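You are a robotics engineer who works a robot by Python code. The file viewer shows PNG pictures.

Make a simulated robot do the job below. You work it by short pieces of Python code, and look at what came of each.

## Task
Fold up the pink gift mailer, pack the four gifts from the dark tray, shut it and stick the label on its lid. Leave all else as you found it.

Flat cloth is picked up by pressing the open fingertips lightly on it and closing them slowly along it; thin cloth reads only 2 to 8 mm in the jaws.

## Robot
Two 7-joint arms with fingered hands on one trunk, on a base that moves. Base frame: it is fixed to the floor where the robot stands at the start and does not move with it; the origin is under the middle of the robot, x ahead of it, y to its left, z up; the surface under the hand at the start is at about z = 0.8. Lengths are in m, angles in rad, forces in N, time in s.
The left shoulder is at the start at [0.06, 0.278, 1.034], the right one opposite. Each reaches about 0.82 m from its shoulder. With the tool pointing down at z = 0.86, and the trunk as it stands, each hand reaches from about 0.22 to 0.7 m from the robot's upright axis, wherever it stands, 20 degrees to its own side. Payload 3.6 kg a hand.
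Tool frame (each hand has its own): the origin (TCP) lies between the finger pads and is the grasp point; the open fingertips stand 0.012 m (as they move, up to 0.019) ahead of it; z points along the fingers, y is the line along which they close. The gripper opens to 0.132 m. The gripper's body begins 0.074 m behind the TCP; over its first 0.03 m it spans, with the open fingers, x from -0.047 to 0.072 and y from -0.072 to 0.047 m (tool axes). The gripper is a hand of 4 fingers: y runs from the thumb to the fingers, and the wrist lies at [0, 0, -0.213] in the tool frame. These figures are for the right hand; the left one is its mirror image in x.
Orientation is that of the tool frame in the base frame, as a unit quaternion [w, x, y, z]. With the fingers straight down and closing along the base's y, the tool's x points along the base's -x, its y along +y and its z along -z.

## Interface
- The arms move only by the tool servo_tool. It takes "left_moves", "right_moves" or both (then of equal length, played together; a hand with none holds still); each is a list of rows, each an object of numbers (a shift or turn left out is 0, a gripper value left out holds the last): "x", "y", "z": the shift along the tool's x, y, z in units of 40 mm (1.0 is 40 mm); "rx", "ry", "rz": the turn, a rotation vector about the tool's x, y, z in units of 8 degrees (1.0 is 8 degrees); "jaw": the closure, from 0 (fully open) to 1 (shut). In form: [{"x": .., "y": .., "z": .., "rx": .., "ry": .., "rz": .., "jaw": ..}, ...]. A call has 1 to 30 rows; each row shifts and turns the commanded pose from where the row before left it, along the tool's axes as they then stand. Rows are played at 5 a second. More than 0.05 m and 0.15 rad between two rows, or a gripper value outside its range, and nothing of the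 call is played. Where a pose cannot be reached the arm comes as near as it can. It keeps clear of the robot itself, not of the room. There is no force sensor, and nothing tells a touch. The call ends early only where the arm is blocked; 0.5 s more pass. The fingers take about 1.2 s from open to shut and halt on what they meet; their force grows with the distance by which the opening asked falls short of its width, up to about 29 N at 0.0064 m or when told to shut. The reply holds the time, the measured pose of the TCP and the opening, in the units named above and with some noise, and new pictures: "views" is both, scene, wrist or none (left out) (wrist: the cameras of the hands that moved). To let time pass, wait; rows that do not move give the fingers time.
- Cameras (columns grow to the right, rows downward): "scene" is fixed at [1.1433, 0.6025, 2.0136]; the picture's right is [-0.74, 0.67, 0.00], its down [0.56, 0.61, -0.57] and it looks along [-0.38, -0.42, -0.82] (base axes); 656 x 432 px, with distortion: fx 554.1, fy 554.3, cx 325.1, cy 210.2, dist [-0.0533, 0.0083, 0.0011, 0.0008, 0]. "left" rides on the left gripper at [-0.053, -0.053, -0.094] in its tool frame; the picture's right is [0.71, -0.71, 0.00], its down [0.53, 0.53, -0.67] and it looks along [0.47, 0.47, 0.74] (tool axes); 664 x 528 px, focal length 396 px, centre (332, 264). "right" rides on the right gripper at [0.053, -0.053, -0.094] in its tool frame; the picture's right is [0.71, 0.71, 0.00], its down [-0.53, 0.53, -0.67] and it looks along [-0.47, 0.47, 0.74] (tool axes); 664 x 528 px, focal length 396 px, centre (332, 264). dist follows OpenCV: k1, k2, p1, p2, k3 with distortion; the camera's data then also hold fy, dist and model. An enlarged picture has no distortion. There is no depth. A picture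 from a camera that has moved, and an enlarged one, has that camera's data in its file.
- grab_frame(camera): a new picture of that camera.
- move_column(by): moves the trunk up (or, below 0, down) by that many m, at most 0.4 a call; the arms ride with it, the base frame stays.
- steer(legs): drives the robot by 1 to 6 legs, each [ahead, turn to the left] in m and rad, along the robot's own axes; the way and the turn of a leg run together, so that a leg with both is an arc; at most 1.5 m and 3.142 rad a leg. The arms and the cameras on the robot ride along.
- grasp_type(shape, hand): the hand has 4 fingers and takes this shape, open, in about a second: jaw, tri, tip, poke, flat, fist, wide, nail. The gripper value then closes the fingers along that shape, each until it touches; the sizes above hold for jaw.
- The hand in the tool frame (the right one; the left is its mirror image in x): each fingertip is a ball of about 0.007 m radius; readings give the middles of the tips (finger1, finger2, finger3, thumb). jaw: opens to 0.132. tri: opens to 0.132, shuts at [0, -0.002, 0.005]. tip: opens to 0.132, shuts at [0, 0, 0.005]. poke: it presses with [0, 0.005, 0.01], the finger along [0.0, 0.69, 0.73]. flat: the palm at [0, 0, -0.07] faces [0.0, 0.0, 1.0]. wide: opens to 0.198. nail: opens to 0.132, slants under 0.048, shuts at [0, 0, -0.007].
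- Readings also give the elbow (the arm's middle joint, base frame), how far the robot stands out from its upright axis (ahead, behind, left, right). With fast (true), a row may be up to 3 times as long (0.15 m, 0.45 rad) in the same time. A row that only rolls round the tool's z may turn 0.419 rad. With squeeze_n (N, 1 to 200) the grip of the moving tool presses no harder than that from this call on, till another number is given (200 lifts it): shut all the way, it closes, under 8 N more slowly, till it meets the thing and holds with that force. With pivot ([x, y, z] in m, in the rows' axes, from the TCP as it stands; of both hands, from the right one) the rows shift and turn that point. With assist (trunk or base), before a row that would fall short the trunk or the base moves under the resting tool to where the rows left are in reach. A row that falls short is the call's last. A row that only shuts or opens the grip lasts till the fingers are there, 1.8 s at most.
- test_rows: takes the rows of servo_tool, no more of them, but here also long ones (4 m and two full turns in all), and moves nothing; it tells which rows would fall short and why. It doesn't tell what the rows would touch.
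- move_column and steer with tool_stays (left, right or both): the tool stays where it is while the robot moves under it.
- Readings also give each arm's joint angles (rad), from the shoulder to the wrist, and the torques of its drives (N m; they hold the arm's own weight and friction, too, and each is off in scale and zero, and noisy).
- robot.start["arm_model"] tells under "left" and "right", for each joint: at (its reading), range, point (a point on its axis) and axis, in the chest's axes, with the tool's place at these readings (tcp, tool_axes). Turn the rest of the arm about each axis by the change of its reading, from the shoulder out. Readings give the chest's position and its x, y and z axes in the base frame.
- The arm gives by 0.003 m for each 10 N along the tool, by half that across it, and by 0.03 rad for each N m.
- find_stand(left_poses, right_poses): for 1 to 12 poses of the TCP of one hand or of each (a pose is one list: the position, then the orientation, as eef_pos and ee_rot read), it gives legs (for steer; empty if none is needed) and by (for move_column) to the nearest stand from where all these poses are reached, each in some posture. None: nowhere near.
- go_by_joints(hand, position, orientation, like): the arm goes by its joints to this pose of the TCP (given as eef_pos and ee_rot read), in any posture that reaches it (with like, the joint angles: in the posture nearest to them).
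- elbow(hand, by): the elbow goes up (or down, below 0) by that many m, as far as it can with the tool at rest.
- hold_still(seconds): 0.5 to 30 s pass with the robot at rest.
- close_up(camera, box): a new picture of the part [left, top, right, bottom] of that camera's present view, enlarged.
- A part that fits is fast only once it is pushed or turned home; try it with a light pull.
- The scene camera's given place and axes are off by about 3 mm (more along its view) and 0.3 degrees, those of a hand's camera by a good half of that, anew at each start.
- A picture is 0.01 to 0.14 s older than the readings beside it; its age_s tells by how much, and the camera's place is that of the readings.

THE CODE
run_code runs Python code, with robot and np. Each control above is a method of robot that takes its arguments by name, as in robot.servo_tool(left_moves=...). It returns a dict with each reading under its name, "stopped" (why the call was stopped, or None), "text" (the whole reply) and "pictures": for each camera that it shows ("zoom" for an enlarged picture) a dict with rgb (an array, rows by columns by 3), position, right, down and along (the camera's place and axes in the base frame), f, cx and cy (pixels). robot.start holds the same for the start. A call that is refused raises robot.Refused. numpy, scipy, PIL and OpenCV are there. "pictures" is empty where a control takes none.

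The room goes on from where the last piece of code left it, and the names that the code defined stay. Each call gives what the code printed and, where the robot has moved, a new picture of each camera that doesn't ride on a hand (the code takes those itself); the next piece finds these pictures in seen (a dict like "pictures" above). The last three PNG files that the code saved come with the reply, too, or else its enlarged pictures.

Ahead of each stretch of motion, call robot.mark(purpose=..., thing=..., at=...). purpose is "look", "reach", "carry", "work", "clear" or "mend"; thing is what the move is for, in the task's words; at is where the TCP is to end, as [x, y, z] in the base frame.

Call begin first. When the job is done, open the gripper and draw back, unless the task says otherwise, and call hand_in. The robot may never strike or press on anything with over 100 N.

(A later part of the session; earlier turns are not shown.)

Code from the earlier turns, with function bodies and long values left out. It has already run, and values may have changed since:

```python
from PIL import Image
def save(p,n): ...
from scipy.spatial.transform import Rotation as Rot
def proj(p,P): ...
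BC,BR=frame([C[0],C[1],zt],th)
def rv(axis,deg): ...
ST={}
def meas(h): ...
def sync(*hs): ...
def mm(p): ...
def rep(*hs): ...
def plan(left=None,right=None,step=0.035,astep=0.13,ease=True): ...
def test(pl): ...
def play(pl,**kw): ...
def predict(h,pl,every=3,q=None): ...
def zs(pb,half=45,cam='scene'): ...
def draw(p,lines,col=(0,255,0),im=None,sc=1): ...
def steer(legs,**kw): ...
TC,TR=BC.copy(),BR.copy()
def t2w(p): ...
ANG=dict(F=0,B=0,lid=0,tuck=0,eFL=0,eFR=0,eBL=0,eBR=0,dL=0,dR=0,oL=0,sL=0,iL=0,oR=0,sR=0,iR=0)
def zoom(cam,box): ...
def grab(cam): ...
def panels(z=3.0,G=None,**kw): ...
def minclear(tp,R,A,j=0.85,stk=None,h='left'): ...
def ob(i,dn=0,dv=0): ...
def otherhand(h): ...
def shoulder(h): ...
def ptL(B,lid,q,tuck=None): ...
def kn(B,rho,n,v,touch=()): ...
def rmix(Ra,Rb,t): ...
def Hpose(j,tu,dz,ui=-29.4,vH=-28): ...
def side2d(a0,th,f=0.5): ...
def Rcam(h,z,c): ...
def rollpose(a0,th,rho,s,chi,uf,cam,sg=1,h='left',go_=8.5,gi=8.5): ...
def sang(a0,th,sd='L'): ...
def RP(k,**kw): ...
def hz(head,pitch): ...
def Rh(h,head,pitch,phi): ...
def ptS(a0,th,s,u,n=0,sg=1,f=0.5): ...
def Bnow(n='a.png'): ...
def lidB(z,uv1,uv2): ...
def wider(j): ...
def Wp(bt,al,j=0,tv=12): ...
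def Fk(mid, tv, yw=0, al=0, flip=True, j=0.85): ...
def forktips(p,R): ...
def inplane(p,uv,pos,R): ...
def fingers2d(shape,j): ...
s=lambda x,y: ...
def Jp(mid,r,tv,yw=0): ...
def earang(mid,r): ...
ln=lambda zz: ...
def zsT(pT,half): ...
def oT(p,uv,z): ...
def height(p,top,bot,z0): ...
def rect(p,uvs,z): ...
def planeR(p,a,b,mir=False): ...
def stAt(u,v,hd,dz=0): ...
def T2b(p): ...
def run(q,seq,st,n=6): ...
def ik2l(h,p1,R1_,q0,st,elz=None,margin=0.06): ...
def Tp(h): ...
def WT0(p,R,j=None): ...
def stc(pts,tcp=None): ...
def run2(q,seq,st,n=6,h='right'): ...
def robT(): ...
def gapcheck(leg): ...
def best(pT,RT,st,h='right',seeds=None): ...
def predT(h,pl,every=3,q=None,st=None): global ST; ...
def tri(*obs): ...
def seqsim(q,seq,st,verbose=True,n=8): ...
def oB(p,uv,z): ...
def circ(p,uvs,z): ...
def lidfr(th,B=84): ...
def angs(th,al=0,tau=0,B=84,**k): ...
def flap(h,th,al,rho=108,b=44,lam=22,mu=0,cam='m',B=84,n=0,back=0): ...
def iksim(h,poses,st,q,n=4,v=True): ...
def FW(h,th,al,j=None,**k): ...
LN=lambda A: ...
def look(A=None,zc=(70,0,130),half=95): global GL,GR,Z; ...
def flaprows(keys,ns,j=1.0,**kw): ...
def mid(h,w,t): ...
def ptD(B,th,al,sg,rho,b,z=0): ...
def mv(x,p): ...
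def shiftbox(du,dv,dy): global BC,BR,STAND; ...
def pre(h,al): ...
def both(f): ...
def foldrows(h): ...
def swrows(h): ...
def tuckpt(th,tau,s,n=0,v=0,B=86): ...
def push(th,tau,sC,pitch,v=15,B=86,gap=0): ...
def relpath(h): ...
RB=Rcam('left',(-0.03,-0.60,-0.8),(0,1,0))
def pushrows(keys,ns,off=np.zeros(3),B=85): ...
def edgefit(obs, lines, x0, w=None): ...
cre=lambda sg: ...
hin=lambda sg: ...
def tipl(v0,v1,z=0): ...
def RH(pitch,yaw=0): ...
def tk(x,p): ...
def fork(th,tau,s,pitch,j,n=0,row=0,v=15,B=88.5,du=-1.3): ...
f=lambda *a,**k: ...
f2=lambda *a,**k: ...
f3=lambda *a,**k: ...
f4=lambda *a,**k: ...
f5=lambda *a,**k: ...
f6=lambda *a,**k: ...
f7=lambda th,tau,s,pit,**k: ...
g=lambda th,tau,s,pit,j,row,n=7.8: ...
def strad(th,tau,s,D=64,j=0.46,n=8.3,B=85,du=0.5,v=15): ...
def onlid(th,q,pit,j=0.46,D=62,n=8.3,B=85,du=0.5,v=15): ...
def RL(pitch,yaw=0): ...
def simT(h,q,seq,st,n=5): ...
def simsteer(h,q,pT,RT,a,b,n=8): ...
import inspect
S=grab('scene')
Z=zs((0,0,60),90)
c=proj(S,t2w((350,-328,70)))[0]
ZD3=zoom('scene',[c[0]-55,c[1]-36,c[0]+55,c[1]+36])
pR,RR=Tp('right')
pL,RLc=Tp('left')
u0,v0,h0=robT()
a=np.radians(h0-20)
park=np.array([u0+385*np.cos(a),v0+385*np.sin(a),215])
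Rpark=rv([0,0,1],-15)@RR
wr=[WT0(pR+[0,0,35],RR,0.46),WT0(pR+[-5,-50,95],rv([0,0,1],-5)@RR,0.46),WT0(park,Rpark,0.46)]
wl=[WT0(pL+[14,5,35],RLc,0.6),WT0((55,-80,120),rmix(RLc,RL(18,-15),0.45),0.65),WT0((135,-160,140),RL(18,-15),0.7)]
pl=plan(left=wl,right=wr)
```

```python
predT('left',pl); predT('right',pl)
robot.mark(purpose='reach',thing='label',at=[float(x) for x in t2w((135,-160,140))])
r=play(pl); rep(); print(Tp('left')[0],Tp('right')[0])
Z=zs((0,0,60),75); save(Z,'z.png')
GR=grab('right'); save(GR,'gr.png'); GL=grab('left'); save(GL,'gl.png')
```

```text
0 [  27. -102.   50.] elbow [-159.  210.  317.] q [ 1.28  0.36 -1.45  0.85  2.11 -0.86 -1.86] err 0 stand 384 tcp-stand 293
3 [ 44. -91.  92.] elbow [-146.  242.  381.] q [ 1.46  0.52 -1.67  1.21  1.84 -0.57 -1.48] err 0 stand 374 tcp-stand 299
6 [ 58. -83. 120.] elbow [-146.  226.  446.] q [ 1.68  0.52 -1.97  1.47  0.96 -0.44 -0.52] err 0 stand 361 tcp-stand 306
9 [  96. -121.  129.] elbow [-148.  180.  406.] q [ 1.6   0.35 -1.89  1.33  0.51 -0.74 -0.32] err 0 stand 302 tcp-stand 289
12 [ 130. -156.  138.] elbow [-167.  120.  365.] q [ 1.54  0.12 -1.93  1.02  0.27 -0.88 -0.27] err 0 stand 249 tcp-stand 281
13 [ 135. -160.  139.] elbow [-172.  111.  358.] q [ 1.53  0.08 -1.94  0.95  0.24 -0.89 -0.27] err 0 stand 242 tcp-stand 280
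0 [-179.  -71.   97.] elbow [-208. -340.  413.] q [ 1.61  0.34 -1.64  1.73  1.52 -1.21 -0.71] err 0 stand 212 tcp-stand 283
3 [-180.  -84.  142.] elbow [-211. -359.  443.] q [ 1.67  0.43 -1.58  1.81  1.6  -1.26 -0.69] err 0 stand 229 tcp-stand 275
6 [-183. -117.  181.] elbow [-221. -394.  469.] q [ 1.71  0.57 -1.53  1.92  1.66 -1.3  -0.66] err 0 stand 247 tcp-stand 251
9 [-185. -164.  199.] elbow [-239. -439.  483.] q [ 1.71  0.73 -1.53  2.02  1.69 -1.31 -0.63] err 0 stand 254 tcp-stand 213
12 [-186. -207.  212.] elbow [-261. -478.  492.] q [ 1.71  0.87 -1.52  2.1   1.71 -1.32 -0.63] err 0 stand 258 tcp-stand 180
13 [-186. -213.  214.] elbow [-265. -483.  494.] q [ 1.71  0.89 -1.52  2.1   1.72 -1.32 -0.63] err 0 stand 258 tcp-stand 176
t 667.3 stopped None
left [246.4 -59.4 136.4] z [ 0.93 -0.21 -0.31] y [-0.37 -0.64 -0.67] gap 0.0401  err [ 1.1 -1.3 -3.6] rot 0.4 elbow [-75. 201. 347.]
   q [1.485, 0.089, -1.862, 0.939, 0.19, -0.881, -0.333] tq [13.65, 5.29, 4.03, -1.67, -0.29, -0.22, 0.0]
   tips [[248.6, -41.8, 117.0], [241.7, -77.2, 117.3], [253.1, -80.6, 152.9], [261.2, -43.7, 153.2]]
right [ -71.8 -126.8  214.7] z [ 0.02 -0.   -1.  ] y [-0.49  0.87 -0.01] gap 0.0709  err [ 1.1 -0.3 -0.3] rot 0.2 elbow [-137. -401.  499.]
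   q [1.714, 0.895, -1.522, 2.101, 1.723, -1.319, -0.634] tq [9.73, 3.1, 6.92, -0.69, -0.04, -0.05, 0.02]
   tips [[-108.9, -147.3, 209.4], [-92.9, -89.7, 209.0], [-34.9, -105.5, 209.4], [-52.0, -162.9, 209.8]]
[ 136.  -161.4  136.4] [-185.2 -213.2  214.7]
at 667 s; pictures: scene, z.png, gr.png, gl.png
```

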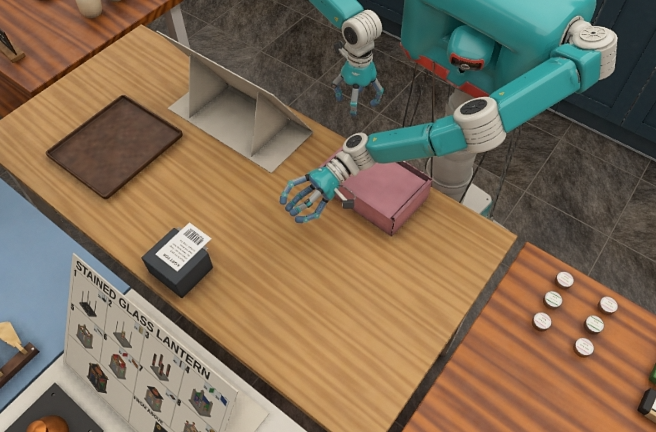

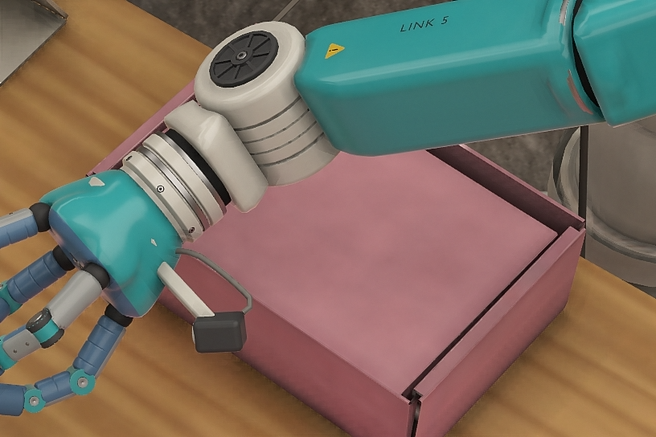

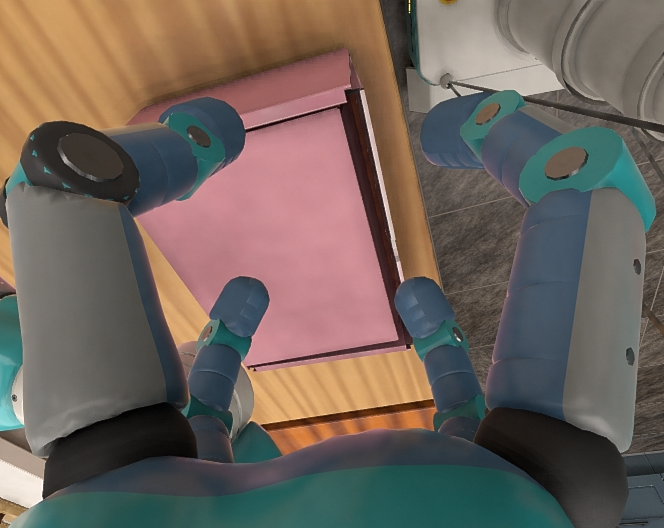

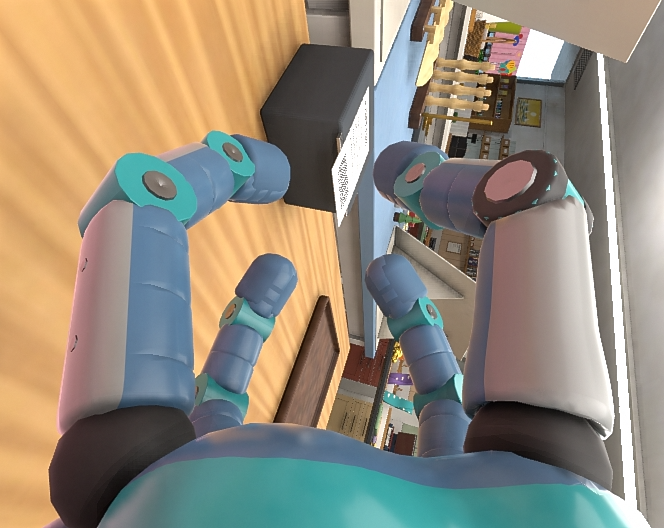

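```python
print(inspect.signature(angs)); print(ANG)
A=angs(-1.5,90,90) if False else ANG
Image.fromarray(draw(GR,LN(A))).save('gr.png')
ZL=zoom('left',[270,40,420,240]); save(ZL,'zl.png'); print(ZL['rgb'].shape)
ZR=zoom('right',[230,30,480,400]); save(ZR,'zr.png')
```

```text
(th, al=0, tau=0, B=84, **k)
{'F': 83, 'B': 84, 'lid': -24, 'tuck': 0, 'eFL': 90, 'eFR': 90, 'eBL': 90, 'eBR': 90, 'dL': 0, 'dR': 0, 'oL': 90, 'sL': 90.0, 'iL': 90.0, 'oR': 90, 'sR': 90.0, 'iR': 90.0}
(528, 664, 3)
at 667 s; pictures: gr.png, zl.png, zr.png
```

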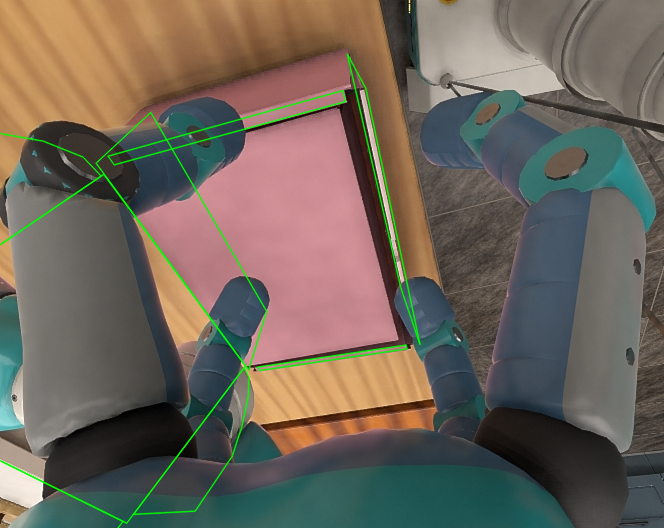

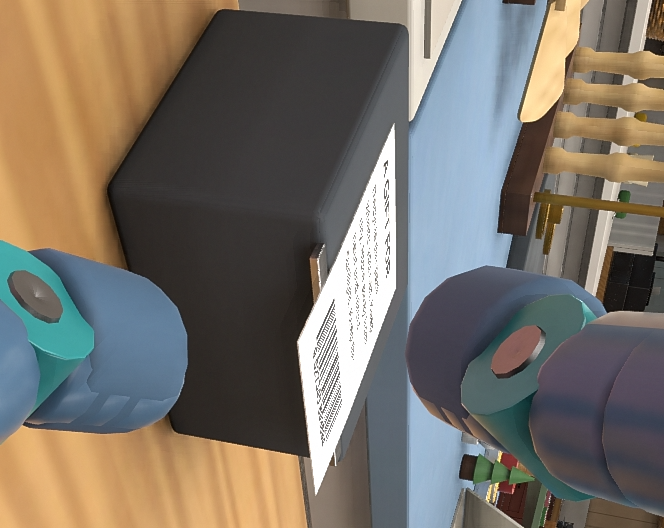

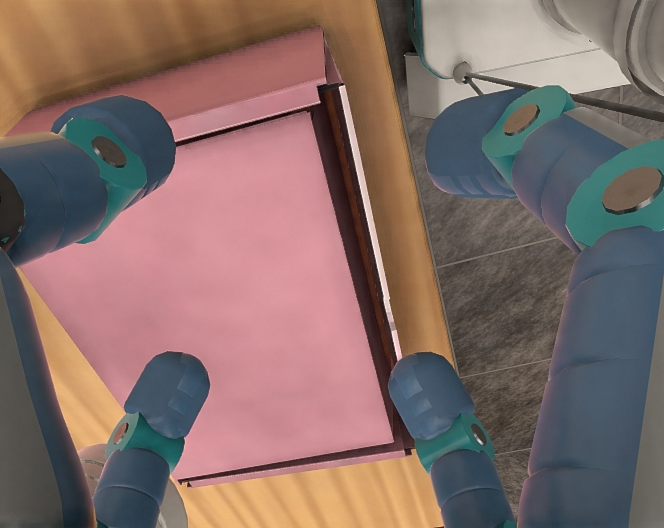

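```python
X,e=tri((ZR,(393,443)),(Z,(557,235))); print('lid FL',X,e,mm(t2w(X-[0,0,1])))
for n,a,b in [('nearL',(298,342),(497,173)),('nearR',(316,493),(367,80)),('farL',(394,123),(297,367))]:
    print(n,tri((ZL,a),(ZD3,b)))
print('bar L',tri((ZL,(313,245)),(ZD3,(465,241))))
print(robT(),ST['robot x, y, heading'])
for leg in ([0.13,-0.65],[0.12,-0.65],[0.10,-0.65]): print(leg,gapcheck(leg))
```

```text
lid FL [-170.5   26.9   76.8] [0.4, 0.4] [-68.9 113.7  76.8]
nearL (array([ 294.7, -289.2,   75.2]), [0.3, 0.3])
nearR (array([ 295.5, -364.3,   75.3]), [0.4, 0.4])
farL (array([ 407.7, -287.2,   76.4]), [0.4, 0.4])
bar L (array([ 325. , -277.8,   72. ]), [0.3, 0.3])
(np.float64(-530.5), np.float64(-40.4), np.float64(-6.6)) [0.0216, 0.0071, 0.051]
[0.13, -0.65] (np.float64(13.5), (-415, -95, np.float64(-43.8)))
[0.12, -0.65] (np.float64(22.4), (-424, -91, np.float64(-43.8)))
[0.1, -0.65] (np.float64(40.2), (-442, -82, np.float64(-43.8)))
at 667 s; pictures: none, as the robot has not moved
```

```python
import os,time
print(sorted([(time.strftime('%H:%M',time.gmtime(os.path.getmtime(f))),f) for f in os.listdir('.') if f.endswith('.png')]))
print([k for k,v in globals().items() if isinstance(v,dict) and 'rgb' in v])
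```

```text
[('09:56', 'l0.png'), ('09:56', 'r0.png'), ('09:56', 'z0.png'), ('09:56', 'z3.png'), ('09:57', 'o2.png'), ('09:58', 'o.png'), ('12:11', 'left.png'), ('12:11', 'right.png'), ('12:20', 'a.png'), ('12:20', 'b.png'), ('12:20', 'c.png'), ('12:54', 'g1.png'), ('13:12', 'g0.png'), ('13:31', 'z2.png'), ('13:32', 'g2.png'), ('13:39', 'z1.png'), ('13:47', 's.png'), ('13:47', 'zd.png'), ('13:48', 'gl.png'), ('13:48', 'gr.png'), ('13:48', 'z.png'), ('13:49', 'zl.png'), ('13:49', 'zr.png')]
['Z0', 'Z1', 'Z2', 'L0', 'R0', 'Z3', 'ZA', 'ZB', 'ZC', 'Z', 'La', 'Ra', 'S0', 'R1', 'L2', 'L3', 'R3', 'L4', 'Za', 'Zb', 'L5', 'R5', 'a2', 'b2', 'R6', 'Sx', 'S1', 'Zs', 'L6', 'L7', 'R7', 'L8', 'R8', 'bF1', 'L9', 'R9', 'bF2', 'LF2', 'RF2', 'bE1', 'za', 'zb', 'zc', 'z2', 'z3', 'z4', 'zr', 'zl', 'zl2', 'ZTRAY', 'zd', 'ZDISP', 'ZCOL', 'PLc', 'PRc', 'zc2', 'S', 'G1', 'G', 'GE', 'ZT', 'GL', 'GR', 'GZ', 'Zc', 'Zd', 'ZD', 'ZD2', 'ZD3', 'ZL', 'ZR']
at 667 s; pictures: none, as the robot has not moved
```

```python
names=['Z0','Z1','Z2','L0','R0','Z3','ZA','ZB','ZC','La','Ra','R1']
ims=[Image.fromarray(globals()[n]['rgb']).resize((400,300)) for n in names]
M=Image.new('RGB',(1600,900))
for i,im in enumerate(ims): M.paste(im,((i%4)*400,(i//4)*300))
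M.save('m.png')
```

```text
at 667 s; pictures: m.png
```

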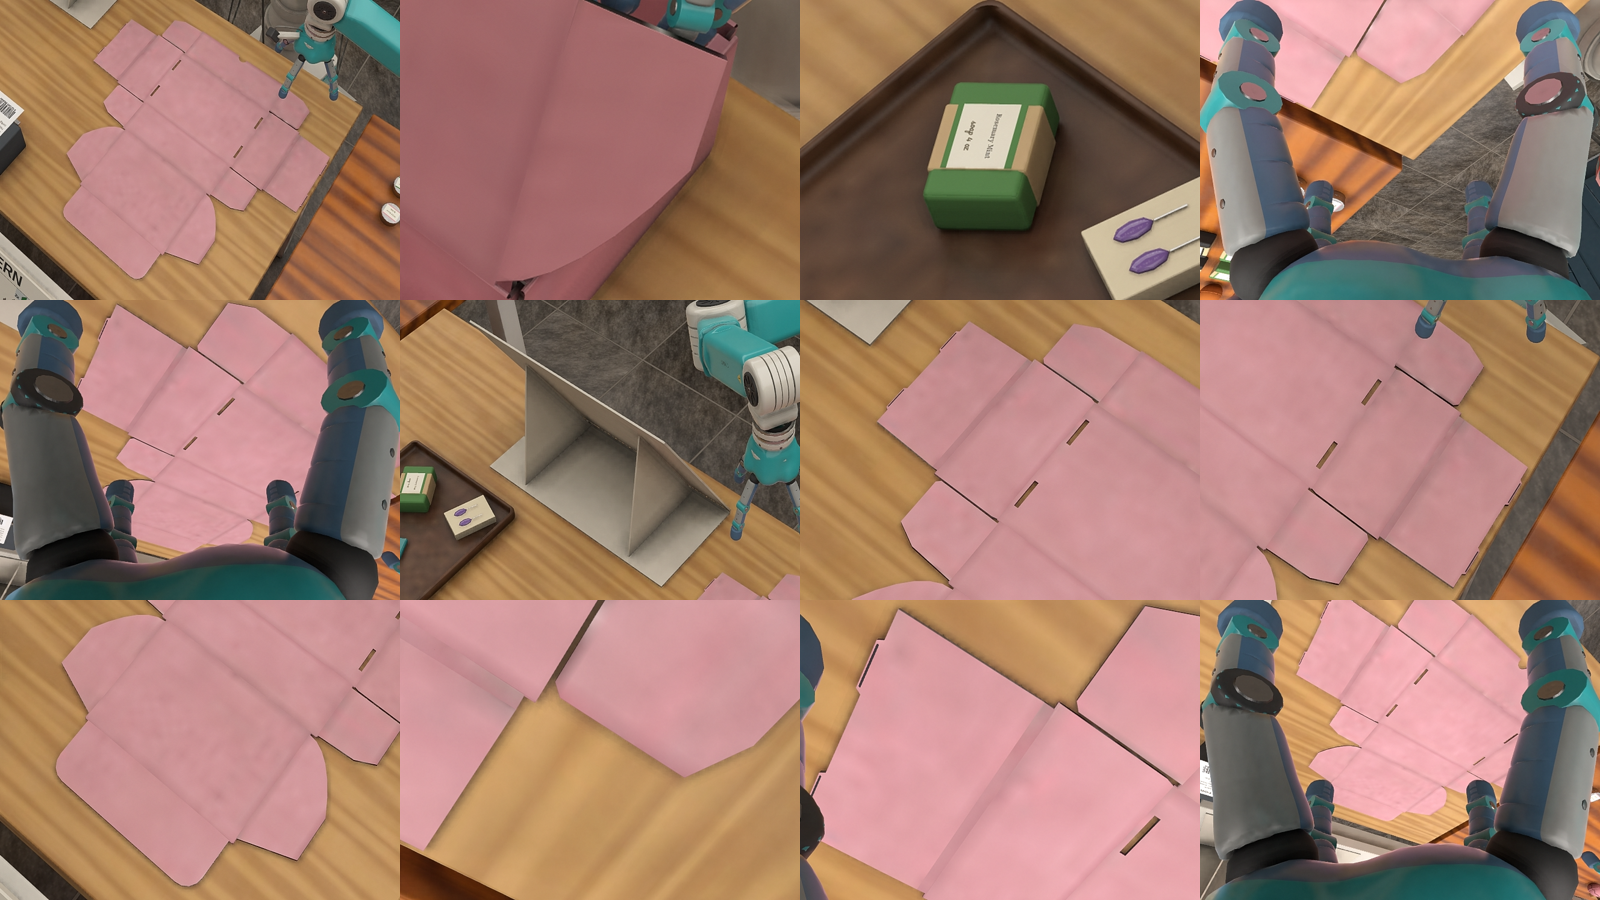

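```python
names=[k for k,v in globals().items() if isinstance(v,dict) and 'rgb' in v and k not in names]
print(names)
M=Image.new('RGB',(1800,1200))
for i,n in enumerate(names[:54]): M.paste(Image.fromarray(globals()[n]['rgb']).resize((200,160)),((i%9)*200,(i//9)*160))
M.crop((0,0,1800,960)).save('m.png')
```

```text
['Z', 'S0', 'L2', 'L3', 'R3', 'L4', 'Za', 'Zb', 'L5', 'R5', 'a2', 'b2', 'R6', 'Sx', 'S1', 'Zs', 'L6', 'L7', 'R7', 'L8', 'R8', 'bF1', 'L9', 'R9', 'bF2', 'LF2', 'RF2', 'bE1', 'za', 'zb', 'zc', 'z2', 'z3', 'z4', 'zr', 'zl', 'zl2', 'ZTRAY', 'zd', 'ZDISP', 'ZCOL', 'PLc', 'PRc', 'zc2', 'S', 'G1', 'G', 'GE', 'ZT', 'GL', 'GR', 'GZ', 'Zc', 'Zd', 'ZD', 'ZD2', 'ZD3', 'ZL', 'ZR']
at 667 s; pictures: m.png
```

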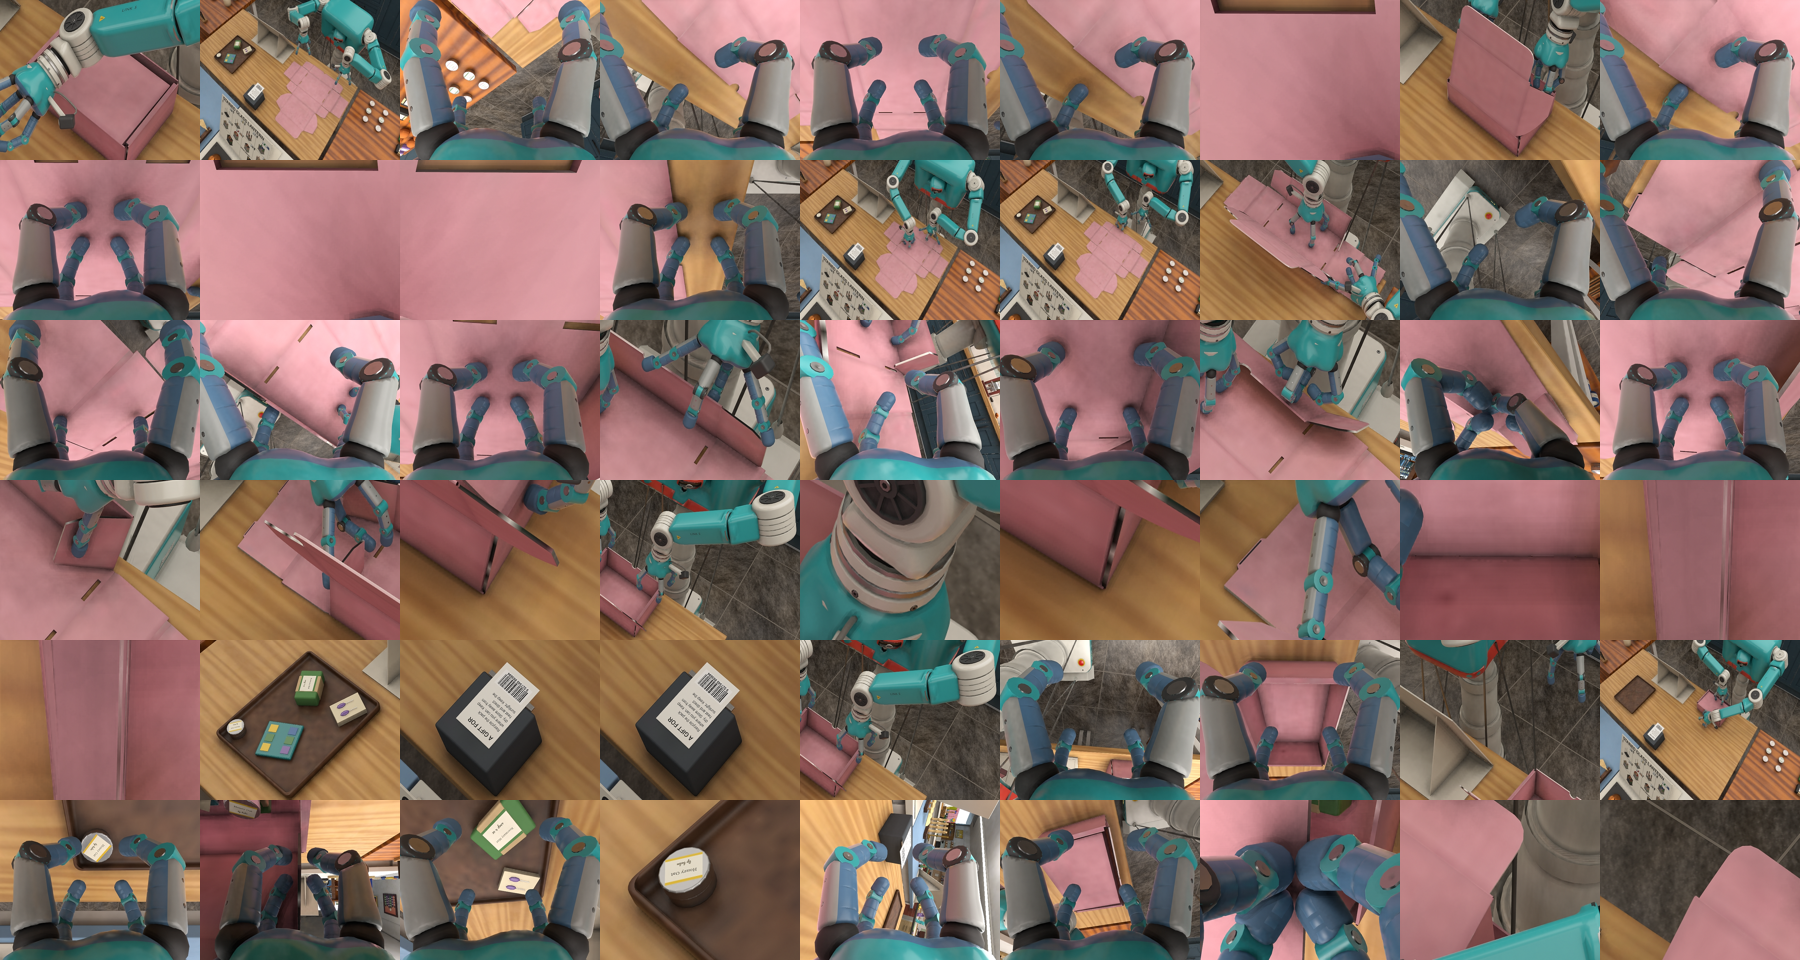

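```python
q0=np.array(ST['left_joint angles']); a0=robT()
pick=[('mid',(215,-270,110),RL(15,-5)),('pre',(255,-327,84),RL(12)),('pinch',(303,-327,75),RL(12)),('peel',(348,-327,158),RL(42)),('back',(230,-250,180),RL(30,-10)),('hold2',(120,-150,175),RL(22,-30))]
for b in [(-462,-150,-44),(-438,-117,-55),(-445,-140,-58),(-440,-100,-50)]:
    print('STAND',b)
    q,st=simsteer('left',q0,(135,-160,140),RL(18,-15),a0,b)
    q=simT('left',q,pick,st)
    q,st=simsteer('left',q,(120,-150,175),RL(22,-30),b,a0)
    q=simT('left',q,[('via',(0,-90,175),RL(22,-55)),('over',(-98,-55,150),RL(25,-93)),('lay',(-98,-42,98),RL(30,-93)),('out',(-96,20,130),RL(30,-93))],st)
```

```text
STAND (-462, -150, -44)
  steer [ 1.34  1.19 -2.15  2.3  -0.09 -1.74  0.08] 0.0 elbow [ 72.  48. 411.]
  mid [ 1.32  0.85 -1.95  1.69  0.2  -1.6   0.02] err 0 elbow [ 62. -52. 368.] wrist [  10. -252.  165.] stand 129
  pre [ 1.26  0.59 -1.9   1.18  0.26 -1.47 -0.04] err 0 elbow [  30. -113.  322.] wrist [  47. -327.  128.] stand 124
  pinch [ 1.22  0.55 -1.9   0.93  0.25 -1.28 -0.08] err 0 elbow [  21. -119.  307.] wrist [  95. -327.  119.] stand 135
  peel [ 1.41  0.77 -1.65  0.92  0.91 -1.03 -0.79] err 0 elbow [ 53. -89. 392.] wrist [ 190. -327.  300.] stand 163
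  back [ 1.39  1.18 -1.73  1.91  0.41 -1.35 -0.32] err 0 elbow [ 72.  33. 429.] wrist [  48. -218.  286.] stand 154
  hold2 [ 1.28  1.54 -2.05  2.47 -0.3  -1.37 -0.16] err 0 elbow [ 44. 146. 444.] wrist [-51. -51. 255.] stand 176
  steer [ 1.48  0.37 -1.69  1.27  0.15 -0.71 -0.57] 0.0 elbow [-148.  194.  373.]
  via [ 1.37  0.78 -1.67  1.84 -0.18 -0.49 -0.58] err 0 elbow [-162.  328.  381.] wrist [-113.   72.  255.] stand 326
  over [ 1.21  0.93 -1.56  1.81 -0.39  0.31 -0.76] err 0 elbow [-188.  381.  360.] wrist [-88. 138. 240.] stand 446
  lay [ 1.2   0.89 -1.64  1.74 -0.43  0.3  -0.78] err 0 elbow [-186.  374.  348.] wrist [-88. 142. 204.] stand 490
  out [ 1.19  1.09 -1.6   1.84 -0.41  0.41 -0.81] err 0 elbow [-214.  423.  376.] wrist [-86. 204. 236.] stand 505
STAND (-438, -117, -55)
  steer [ 1.16  1.28 -2.07  2.43 -0.1  -1.96  0.12] 0.0 elbow [125.  18. 389.]
  mid [ 1.2   1.01 -1.87  1.86  0.19 -1.78  0.06] err 0 elbow [113. -64. 360.] wrist [  10. -252.  165.] stand 129
  pre [ 1.17  0.79 -1.82  1.41  0.25 -1.66  0.  ] err 0 elbow [  87. -118.  324.] wrist [  47. -327.  128.] stand 124
  pinch [ 1.15  0.78 -1.83  1.23  0.24 -1.49 -0.02] err 0 elbow [  85. -116.  318.] wrist [  95. -327.  119.] stand 135
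  peel [ 1.34  1.07 -1.63  1.28  0.83 -1.18 -0.58] err 0 elbow [116. -69. 409.] wrist [ 190. -327.  300.] stand 172
  back [ 1.3   1.36 -1.71  2.1   0.41 -1.51 -0.22] err 0 elbow [124.  20. 434.] wrist [  48. -218.  286.] stand 154
  hold2 [ 1.49  1.4  -2.54  2.48 -0.35 -1.67  0.17] err 33 elbow [121.  36. 454.] wrist [-32. -58. 227.] stand 176
  steer [ 1.6   0.34 -1.89  1.27  0.16 -0.69 -0.34] 0.0 elbow [-149.  176.  405.]
  via [ 1.5   0.76 -1.85  1.84 -0.34 -0.53 -0.29] err 0 elbow [-155.  310.  414.] wrist [-113.   72.  255.] stand 326
  over [ 1.13  0.93 -1.45  1.81 -0.63  0.34 -0.55] err 0 elbow [-195.  387.  342.] wrist [-88. 138. 240.] stand 446
  lay [ 1.12  0.89 -1.53  1.74 -0.68  0.34 -0.57] err 0 elbow [-194.  380.  331.] wrist [-88. 142. 204.] stand 490
  out [ 1.08  1.09 -1.45  1.84 -0.63  0.45 -0.62] err 0 elbow [-223.  430.  355.] wrist [-86. 204. 236.] stand 505
STAND (-445, -140, -58)
  steer [ 1.18  1.38 -2.23  2.48 -0.17 -1.96  0.22] 0.0 elbow [124.  -7. 405.]
  mid [ 1.23  1.12 -1.99  1.95  0.2  -1.79  0.17] err 0 elbow [117. -89. 379.] wrist [  10. -252.  165.] stand 129
  pre [ 1.19  0.91 -1.93  1.54  0.29 -1.68  0.11] err 0 elbow [  97. -140.  344.] wrist [  47. -327.  128.] stand 124
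  pinch [ 1.17  0.91 -1.94  1.37  0.27 -1.52  0.09] err 0 elbow [  97. -137.  338.] wrist [  95. -327.  119.] stand 135
  peel [ 1.39  1.22 -1.76  1.41  0.85 -1.13 -0.5 ] err 0 elbow [119. -79. 433.] wrist [ 190. -327.  300.] stand 171
  back [ 1.35  1.51 -1.84  2.19  0.37 -1.47 -0.15] err 0 elbow [119.   7. 454.] wrist [  48. -218.  286.] stand 154
  hold2 [ 1.36  1.61 -2.54  2.48 -0.56 -1.59  0.15] err 39 elbow [110.  54. 454.] wrist [-26. -50. 220.] stand 176
  steer [ 1.56  0.35 -1.82  1.27  0.15 -0.7  -0.42] 0.0 elbow [-148.  183.  395.]
  via [ 1.45  0.77 -1.78  1.84 -0.28 -0.51 -0.4 ] err 0 elbow [-157.  318.  401.] wrist [-113.   72.  255.] stand 326
  over [ 1.17  0.93 -1.49  1.81 -0.54  0.33 -0.63] err 0 elbow [-192.  385.  349.] wrist [-88. 138. 240.] stand 446
  lay [ 1.15  0.89 -1.57  1.74 -0.59  0.32 -0.65] err 0 elbow [-191.  378.  338.] wrist [-88. 142. 204.] stand 490
  out [ 1.12  1.09 -1.51  1.84 -0.55  0.43 -0.69] err 0 elbow [-219.  428.  363.] wrist [-86. 204. 236.] stand 505
STAND (-440, -100, -50)
  steer [ 1.32  1.13 -2.11  2.33  0.02 -1.9   0.13] 0.0 elbow [111.  24. 398.]
  mid [ 1.3   0.84 -1.93  1.7   0.26 -1.7   0.05] err 0 elbow [ 90. -58. 364.] wrist [  10. -252.  165.] stand 129
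  pre [ 1.25  0.6  -1.89  1.2   0.31 -1.55 -0.03] err 0 elbow [  55. -112.  321.] wrist [  47. -327.  128.] stand 124
  pinch [ 1.22  0.57 -1.89  0.98  0.31 -1.37 -0.07] err 0 elbow [  49. -113.  309.] wrist [  95. -327.  119.] stand 135
  peel [ 1.4   0.84 -1.65  1.02  0.89 -1.12 -0.68] err 0 elbow [ 87. -74. 397.] wrist [ 190. -327.  300.] stand 168
  back [ 1.4   1.18 -1.75  1.96  0.46 -1.47 -0.25] err 0 elbow [110.  25. 431.] wrist [  48. -218.  286.] stand 154
  hold2 [ 1.65  1.24 -2.54  2.48 -0.17 -1.64  0.19] err 9 elbow [104.  41. 476.] wrist [-46. -55. 248.] stand 176
  steer [ 1.58  0.34 -1.85  1.27  0.16 -0.7  -0.38] 0.0 elbow [-148.  179.  400.]
  via [ 1.47  0.76 -1.81  1.84 -0.3  -0.52 -0.36] err 0 elbow [-156.  314.  407.] wrist [-113.   72.  255.] stand 326
  over [ 1.15  0.93 -1.48  1.81 -0.58  0.33 -0.6 ] err 0 elbow [-193.  386.  346.] wrist [-88. 138. 240.] stand 446
  lay [ 1.14  0.89 -1.56  1.74 -0.63  0.33 -0.62] err 0 elbow [-192.  379.  335.] wrist [-88. 142. 204.] stand 490
  out [ 1.1   1.09 -1.49  1.84 -0.59  0.44 -0.66] err 0 elbow [-221.  429.  360.] wrist [-86. 204. 236.] stand 505
at 667 s; pictures: none, as the robot has not moved
```

```python
STAND0=robT()
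robot.mark(purpose='reach',thing='label',at=[float(x) for x in t2w((212,-258,137))])
r=steer([[0,-0.79]],tool_stays='left'); print(r['stopped'],robT(),Tp('left')[0],Tp('right')[0],ST['left_joint angles'])
GR=grab('right'); save(GR,'gr.png')
print(gapcheck([0.125,0]))
```

```text
None (np.float64(-501.0), np.float64(-16.4), np.float64(-50.2)) [ 139.7 -146.3  136.6] [-399.7 -405.5  215.2] [1.388, 1.065, -2.046, 2.035, 0.155, -1.658, 0.065]
(np.float64(18.0), (-421, -112, np.float64(-50.2)))
at 675 s; pictures: scene, gr.png
```

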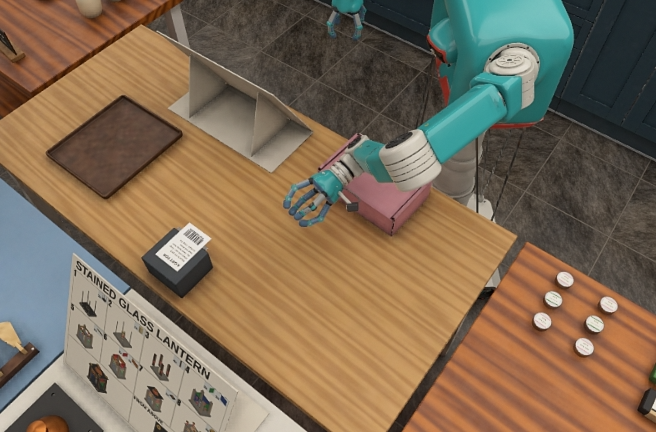

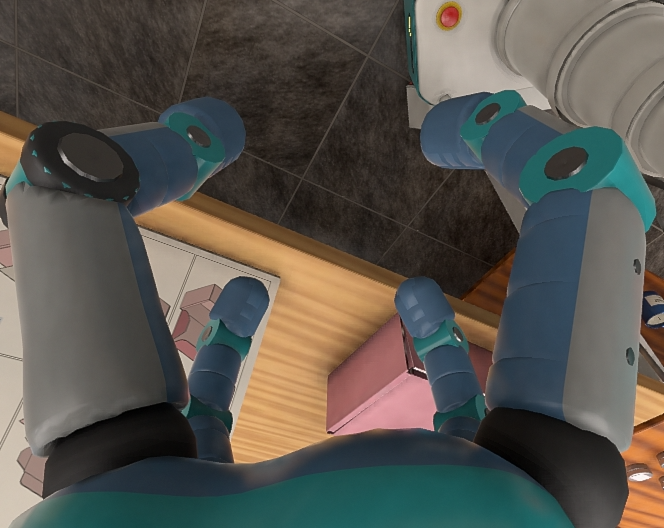

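```python
r=steer([[0.11,0]]); print(r['stopped'],robT(),Tp('left')[0],Tp('right')[0],ST['left_joint angles'])
rep()
GR=grab('right'); save(GR,'gr.png'); GL=grab('left'); save(GL,'gl.png')
```

```text
None (np.float64(-436.4), np.float64(-107.2), np.float64(-50.3)) [ 205.3 -231.3  136.8] [-334.6 -493.4  215.5] [1.386, 1.065, -2.046, 2.035, 0.155, -1.658, 0.065]
t 676.3 stopped None
left [ 319.  -125.9  136.8] z [ 0.93 -0.18 -0.31] y [-0.35 -0.65 -0.67] gap 0.0401  err [ 4.9 20.4 -3.2] rot 1.2 elbow [218.  90. 407.]
   q [1.386, 1.065, -2.046, 2.035, 0.155, -1.658, 0.065] tq [9.85, 4.56, 4.23, -0.22, -0.31, -0.37, -0.03]
   tips [[320.8, -108.2, 117.4], [314.0, -143.6, 117.3], [326.3, -146.8, 153.3], [333.4, -109.7, 153.6]]
right [-207.4 -414.   215.5] z [ 0.01 -0.01 -1.  ] y [ 0.24  0.97 -0.01] gap 0.0709  err [-26.6 -25.    0.5] rot 0.4 elbow [-456. -547.  498.]
   q [1.695, 1.035, -1.539, 2.166, 1.719, -1.311, -0.716] tq [8.78, 3.12, 6.54, -0.39, -0.14, 0.09, 0.06]
   tips [[-248.4, -403.3, 210.3], [-197.1, -372.5, 210.0], [-165.9, -423.9, 210.1], [-217.8, -453.8, 210.5]]
at 676 s; pictures: scene, gr.png, gl.png
```

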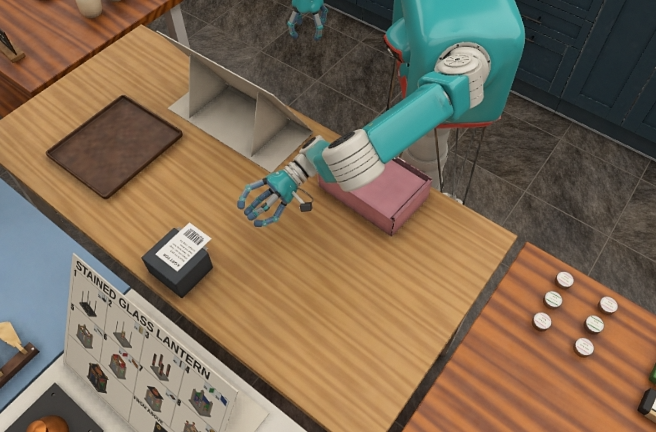

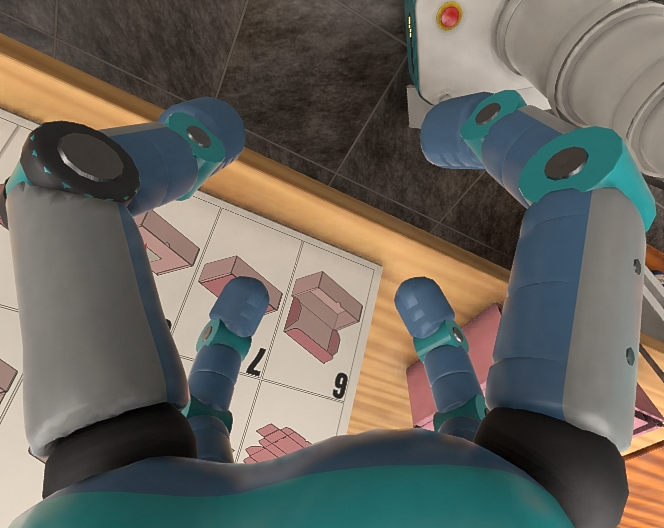

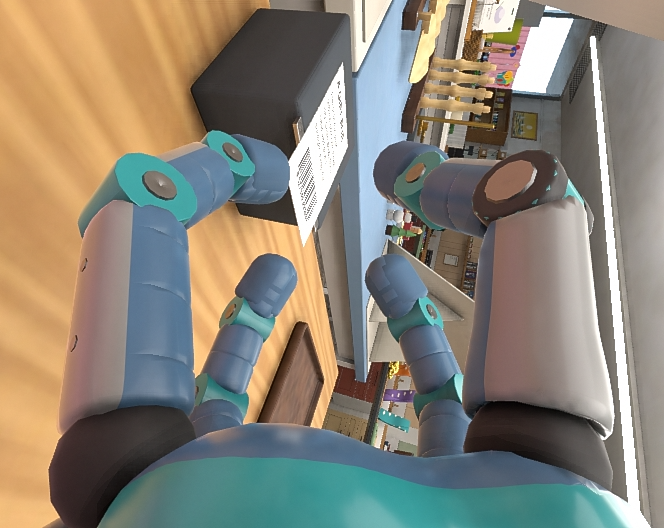

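```python
sync()
ZC8=zoom('right',[120,190,290,340]); Image.fromarray(ZC8['rgb']).rotate(180).save('zc8.png')
ZC6=zoom('right',[180,200,400,470]); Image.fromarray(ZC6['rgb']).rotate(180).save('zc6.png')
ZL2=zoom('left',[230,50,390,260]); save(ZL2,'zl.png')
```

```text
at 676 s; pictures: zc8.png, zc6.png, zl.png
```

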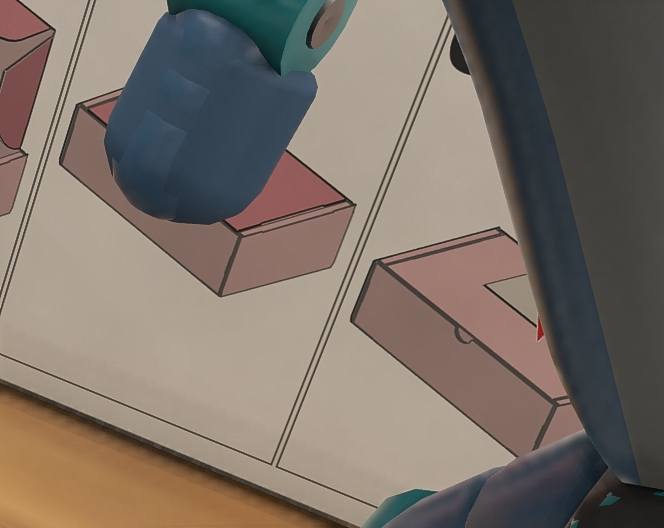

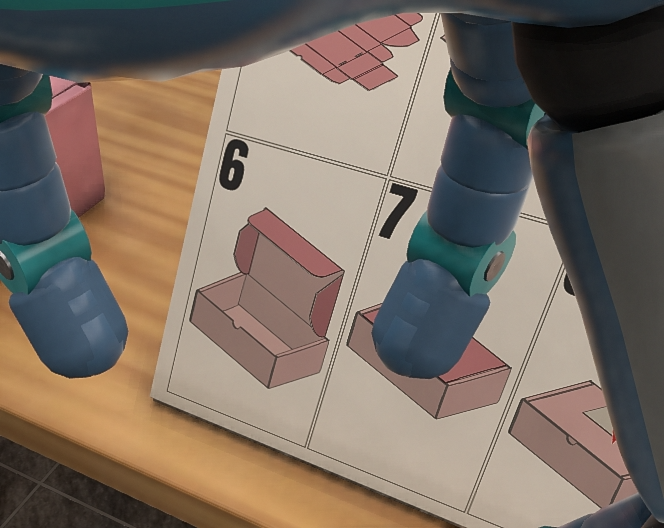

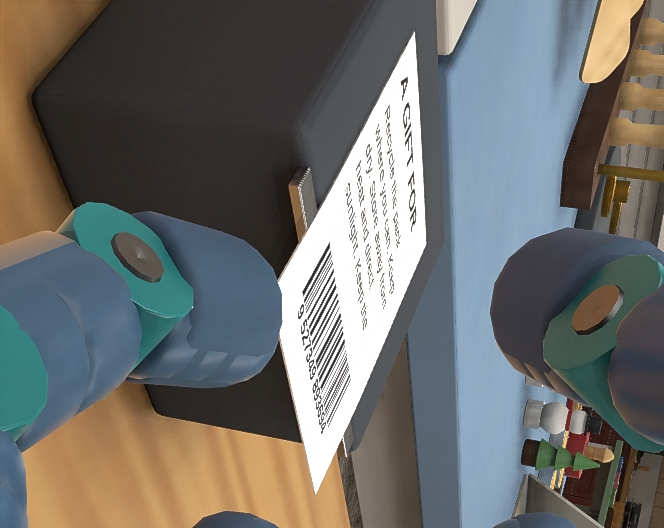

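```python
import cv2
def card(p,v0,v1,s0,s1,k=8):
    d=np.array([150,265.]); d/=np.linalg.norm(d)
    vs=np.arange(v0,v1,-1/k); ss=np.arange(s1,s0,-1/k)
    V,S_=np.meshgrid(vs,ss); P=np.stack([-180+S_*d[0],V,S_*d[1]],-1).reshape(-1,3)
    o=t2w((0,0,0)); Pw=o+(P/1000)@TR.T
    uv=proj(p,Pw).reshape(V.shape+(2,)).astype(np.float32)
    return cv2.remap(p['rgb'],uv[...,0],uv[...,1],cv2.INTER_LINEAR)
Image.fromarray(card(ZC8,-480,-620,20,130,7)).save('c8.png')
for n,a,a2,b in [('nearR',(316,493),(316,492),(367,80)),('farL',(394,123),(415,32),(297,367)),('farR',None,(427,243),(164,265))]:
    print(n,tri((ZL2,a2),(ZD3,b)))
print('bar',tri((ZL2,(291,181)),(ZD3,(465,241))))
```

```text
nearR (array([ 295.4, -364.6,   75.1]), [0.5, 0.5])
farL (array([ 407.5, -287.7,   76.4]), [0.7, 0.7])
farR (array([ 408.4, -363.6,   76.2]), [0.5, 0.5])
bar (array([ 324. , -279.8,   70.6]), [0.8, 0.8])
at 676 s; pictures: c8.png
```

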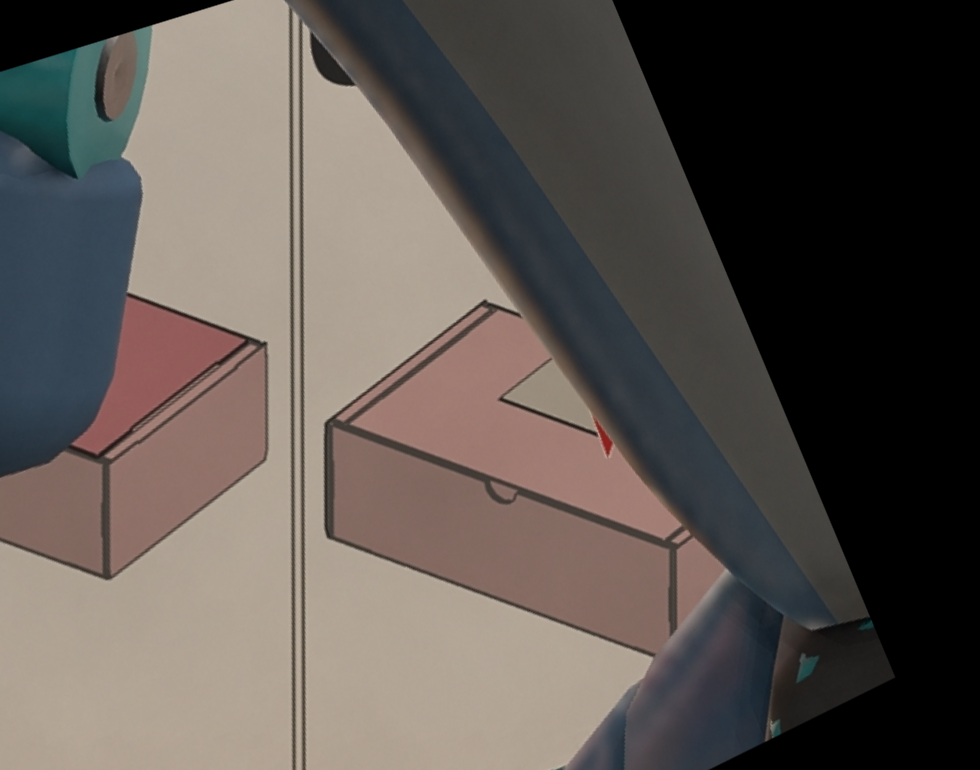

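```python
pR,RR=Tp('right')
P8=t2w((-145.5,-565,61))
def campred(h,p,R,ref):
    p0,R0_=meas(h); M=R@R0_.T; c=dict(ref); c['position']=p+M@(np.array(ref['position'])-p0)
    for k in('right','down','along'): c[k]=M@np.array(ref[k])
    return c
for yw in (-20,-30,-40):
    w=WT0(pR,rv([0,0,1],yw)@RR); print(yw,proj(campred('right',w[0],w[1],GR),P8))
wl=[WT0((228,-285,108),RL(15,-5),0.72),WT0((255,-327,87),RL(12),0.75)]
wr=[WT0(pR,rv([0,0,1],-30)@RR,0.46)]
pl=plan(left=wl,right=wr); test(pl); predT('left',pl); predT('right',pl)
```

```text
-20 [[222.89050847 288.03502873]]
-30 [[261.00573436 299.33894527]]
-40 [[298.99459271 305.93974451]]
left 7 rows: every row is in reach
right 7 rows: every row is in reach
0 [ 209. -240.  131.] elbow [113. -21. 401.] q [ 1.37  1.02 -2.03  1.98  0.18 -1.66  0.07] err 0 stand 168 tcp-stand 295
3 [ 233. -293.  103.] elbow [ 90. -81. 359.] q [ 1.31  0.78 -1.95  1.59  0.3  -1.66  0.05] err 0 stand 126 tcp-stand 283
6 [ 255. -327.   86.] elbow [  65. -116.  328.] q [ 1.27  0.62 -1.92  1.26  0.34 -1.58  0.  ] err 0 stand 132 tcp-stand 283
6 [ 255. -327.   86.] elbow [  65. -116.  328.] q [ 1.27  0.62 -1.92  1.26  0.34 -1.58  0.  ] err 0 stand 132 tcp-stand 283
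0 [-335. -493.  214.] elbow [-589. -615.  497.] q [ 1.69  1.03 -1.54  2.16  1.72 -1.31 -0.67] err 0 stand 347 tcp-stand 240
3 [-335. -493.  214.] elbow [-588. -614.  499.] q [ 1.71  1.03 -1.56  2.16  1.72 -1.3  -0.39] err 0 stand 346 tcp-stand 240
6 [-335. -493.  214.] elbow [-587. -613.  501.] q [ 1.72  1.03 -1.57  2.16  1.73 -1.3  -0.19] err 0 stand 346 tcp-stand 240
6 [-335. -493.  214.] elbow [-587. -613.  501.] q [ 1.72  1.03 -1.57  2.16  1.73 -1.3  -0.19] err 0 stand 346 tcp-stand 240
at 676 s; pictures: scene
```

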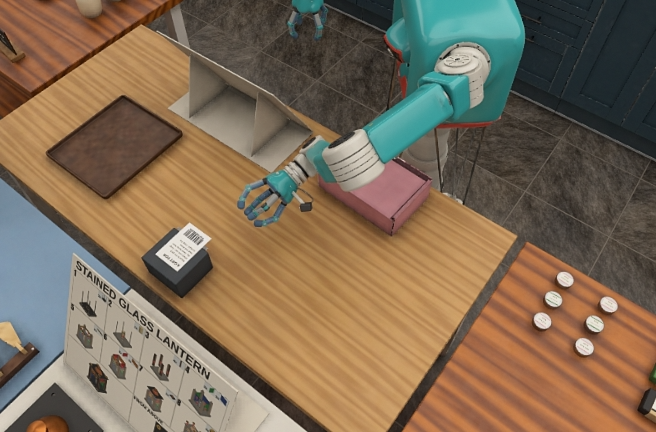

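```python
wr=[WT0(pR,rv([0,0,1],-47)@RR,0.46)]
pl=plan(left=wl,right=wr)
robot.mark(purpose='reach',thing='label',at=[float(x) for x in t2w((255,-327,87))])
r=play(pl); print(Tp('left')[0]); rep('left')
GR=grab('right'); c=proj(GR,P8)[0]
ZC8=zoom('right',[c[0]-90,c[1]-80,c[0]+90,c[1]+80]); Image.fromarray(card(ZC8,-500,-640,20,140,6)).save('c8.png')
GL=grab('left'); save(GL,'gl.png')
ZL3=zoom('left',[220,60,460,330]); save(ZL3,'zl.png')
```

```text
[ 258.3 -324.6   84.6]
t 678.5 stopped None
left [ 376.6 -216.5   84.6] z [ 0.98  0.05 -0.21] y [-0.11 -0.71 -0.69] gap 0.0339  err [ 3.2  2.5 -2.4] rot 0.4 elbow [177. -14. 329.]
   q [1.257, 0.627, -1.899, 1.255, 0.323, -1.587, -0.012] tq [13.29, 5.19, 4.57, -1.48, -0.25, -0.3, -0.09]
   tips [[376.7, -199.2, 67.0], [379.2, -231.2, 68.2], [385.9, -233.2, 100.4], [383.9, -200.3, 99.0]]
at 678 s; pictures: scene, c8.png, gl.png, zl.png
```

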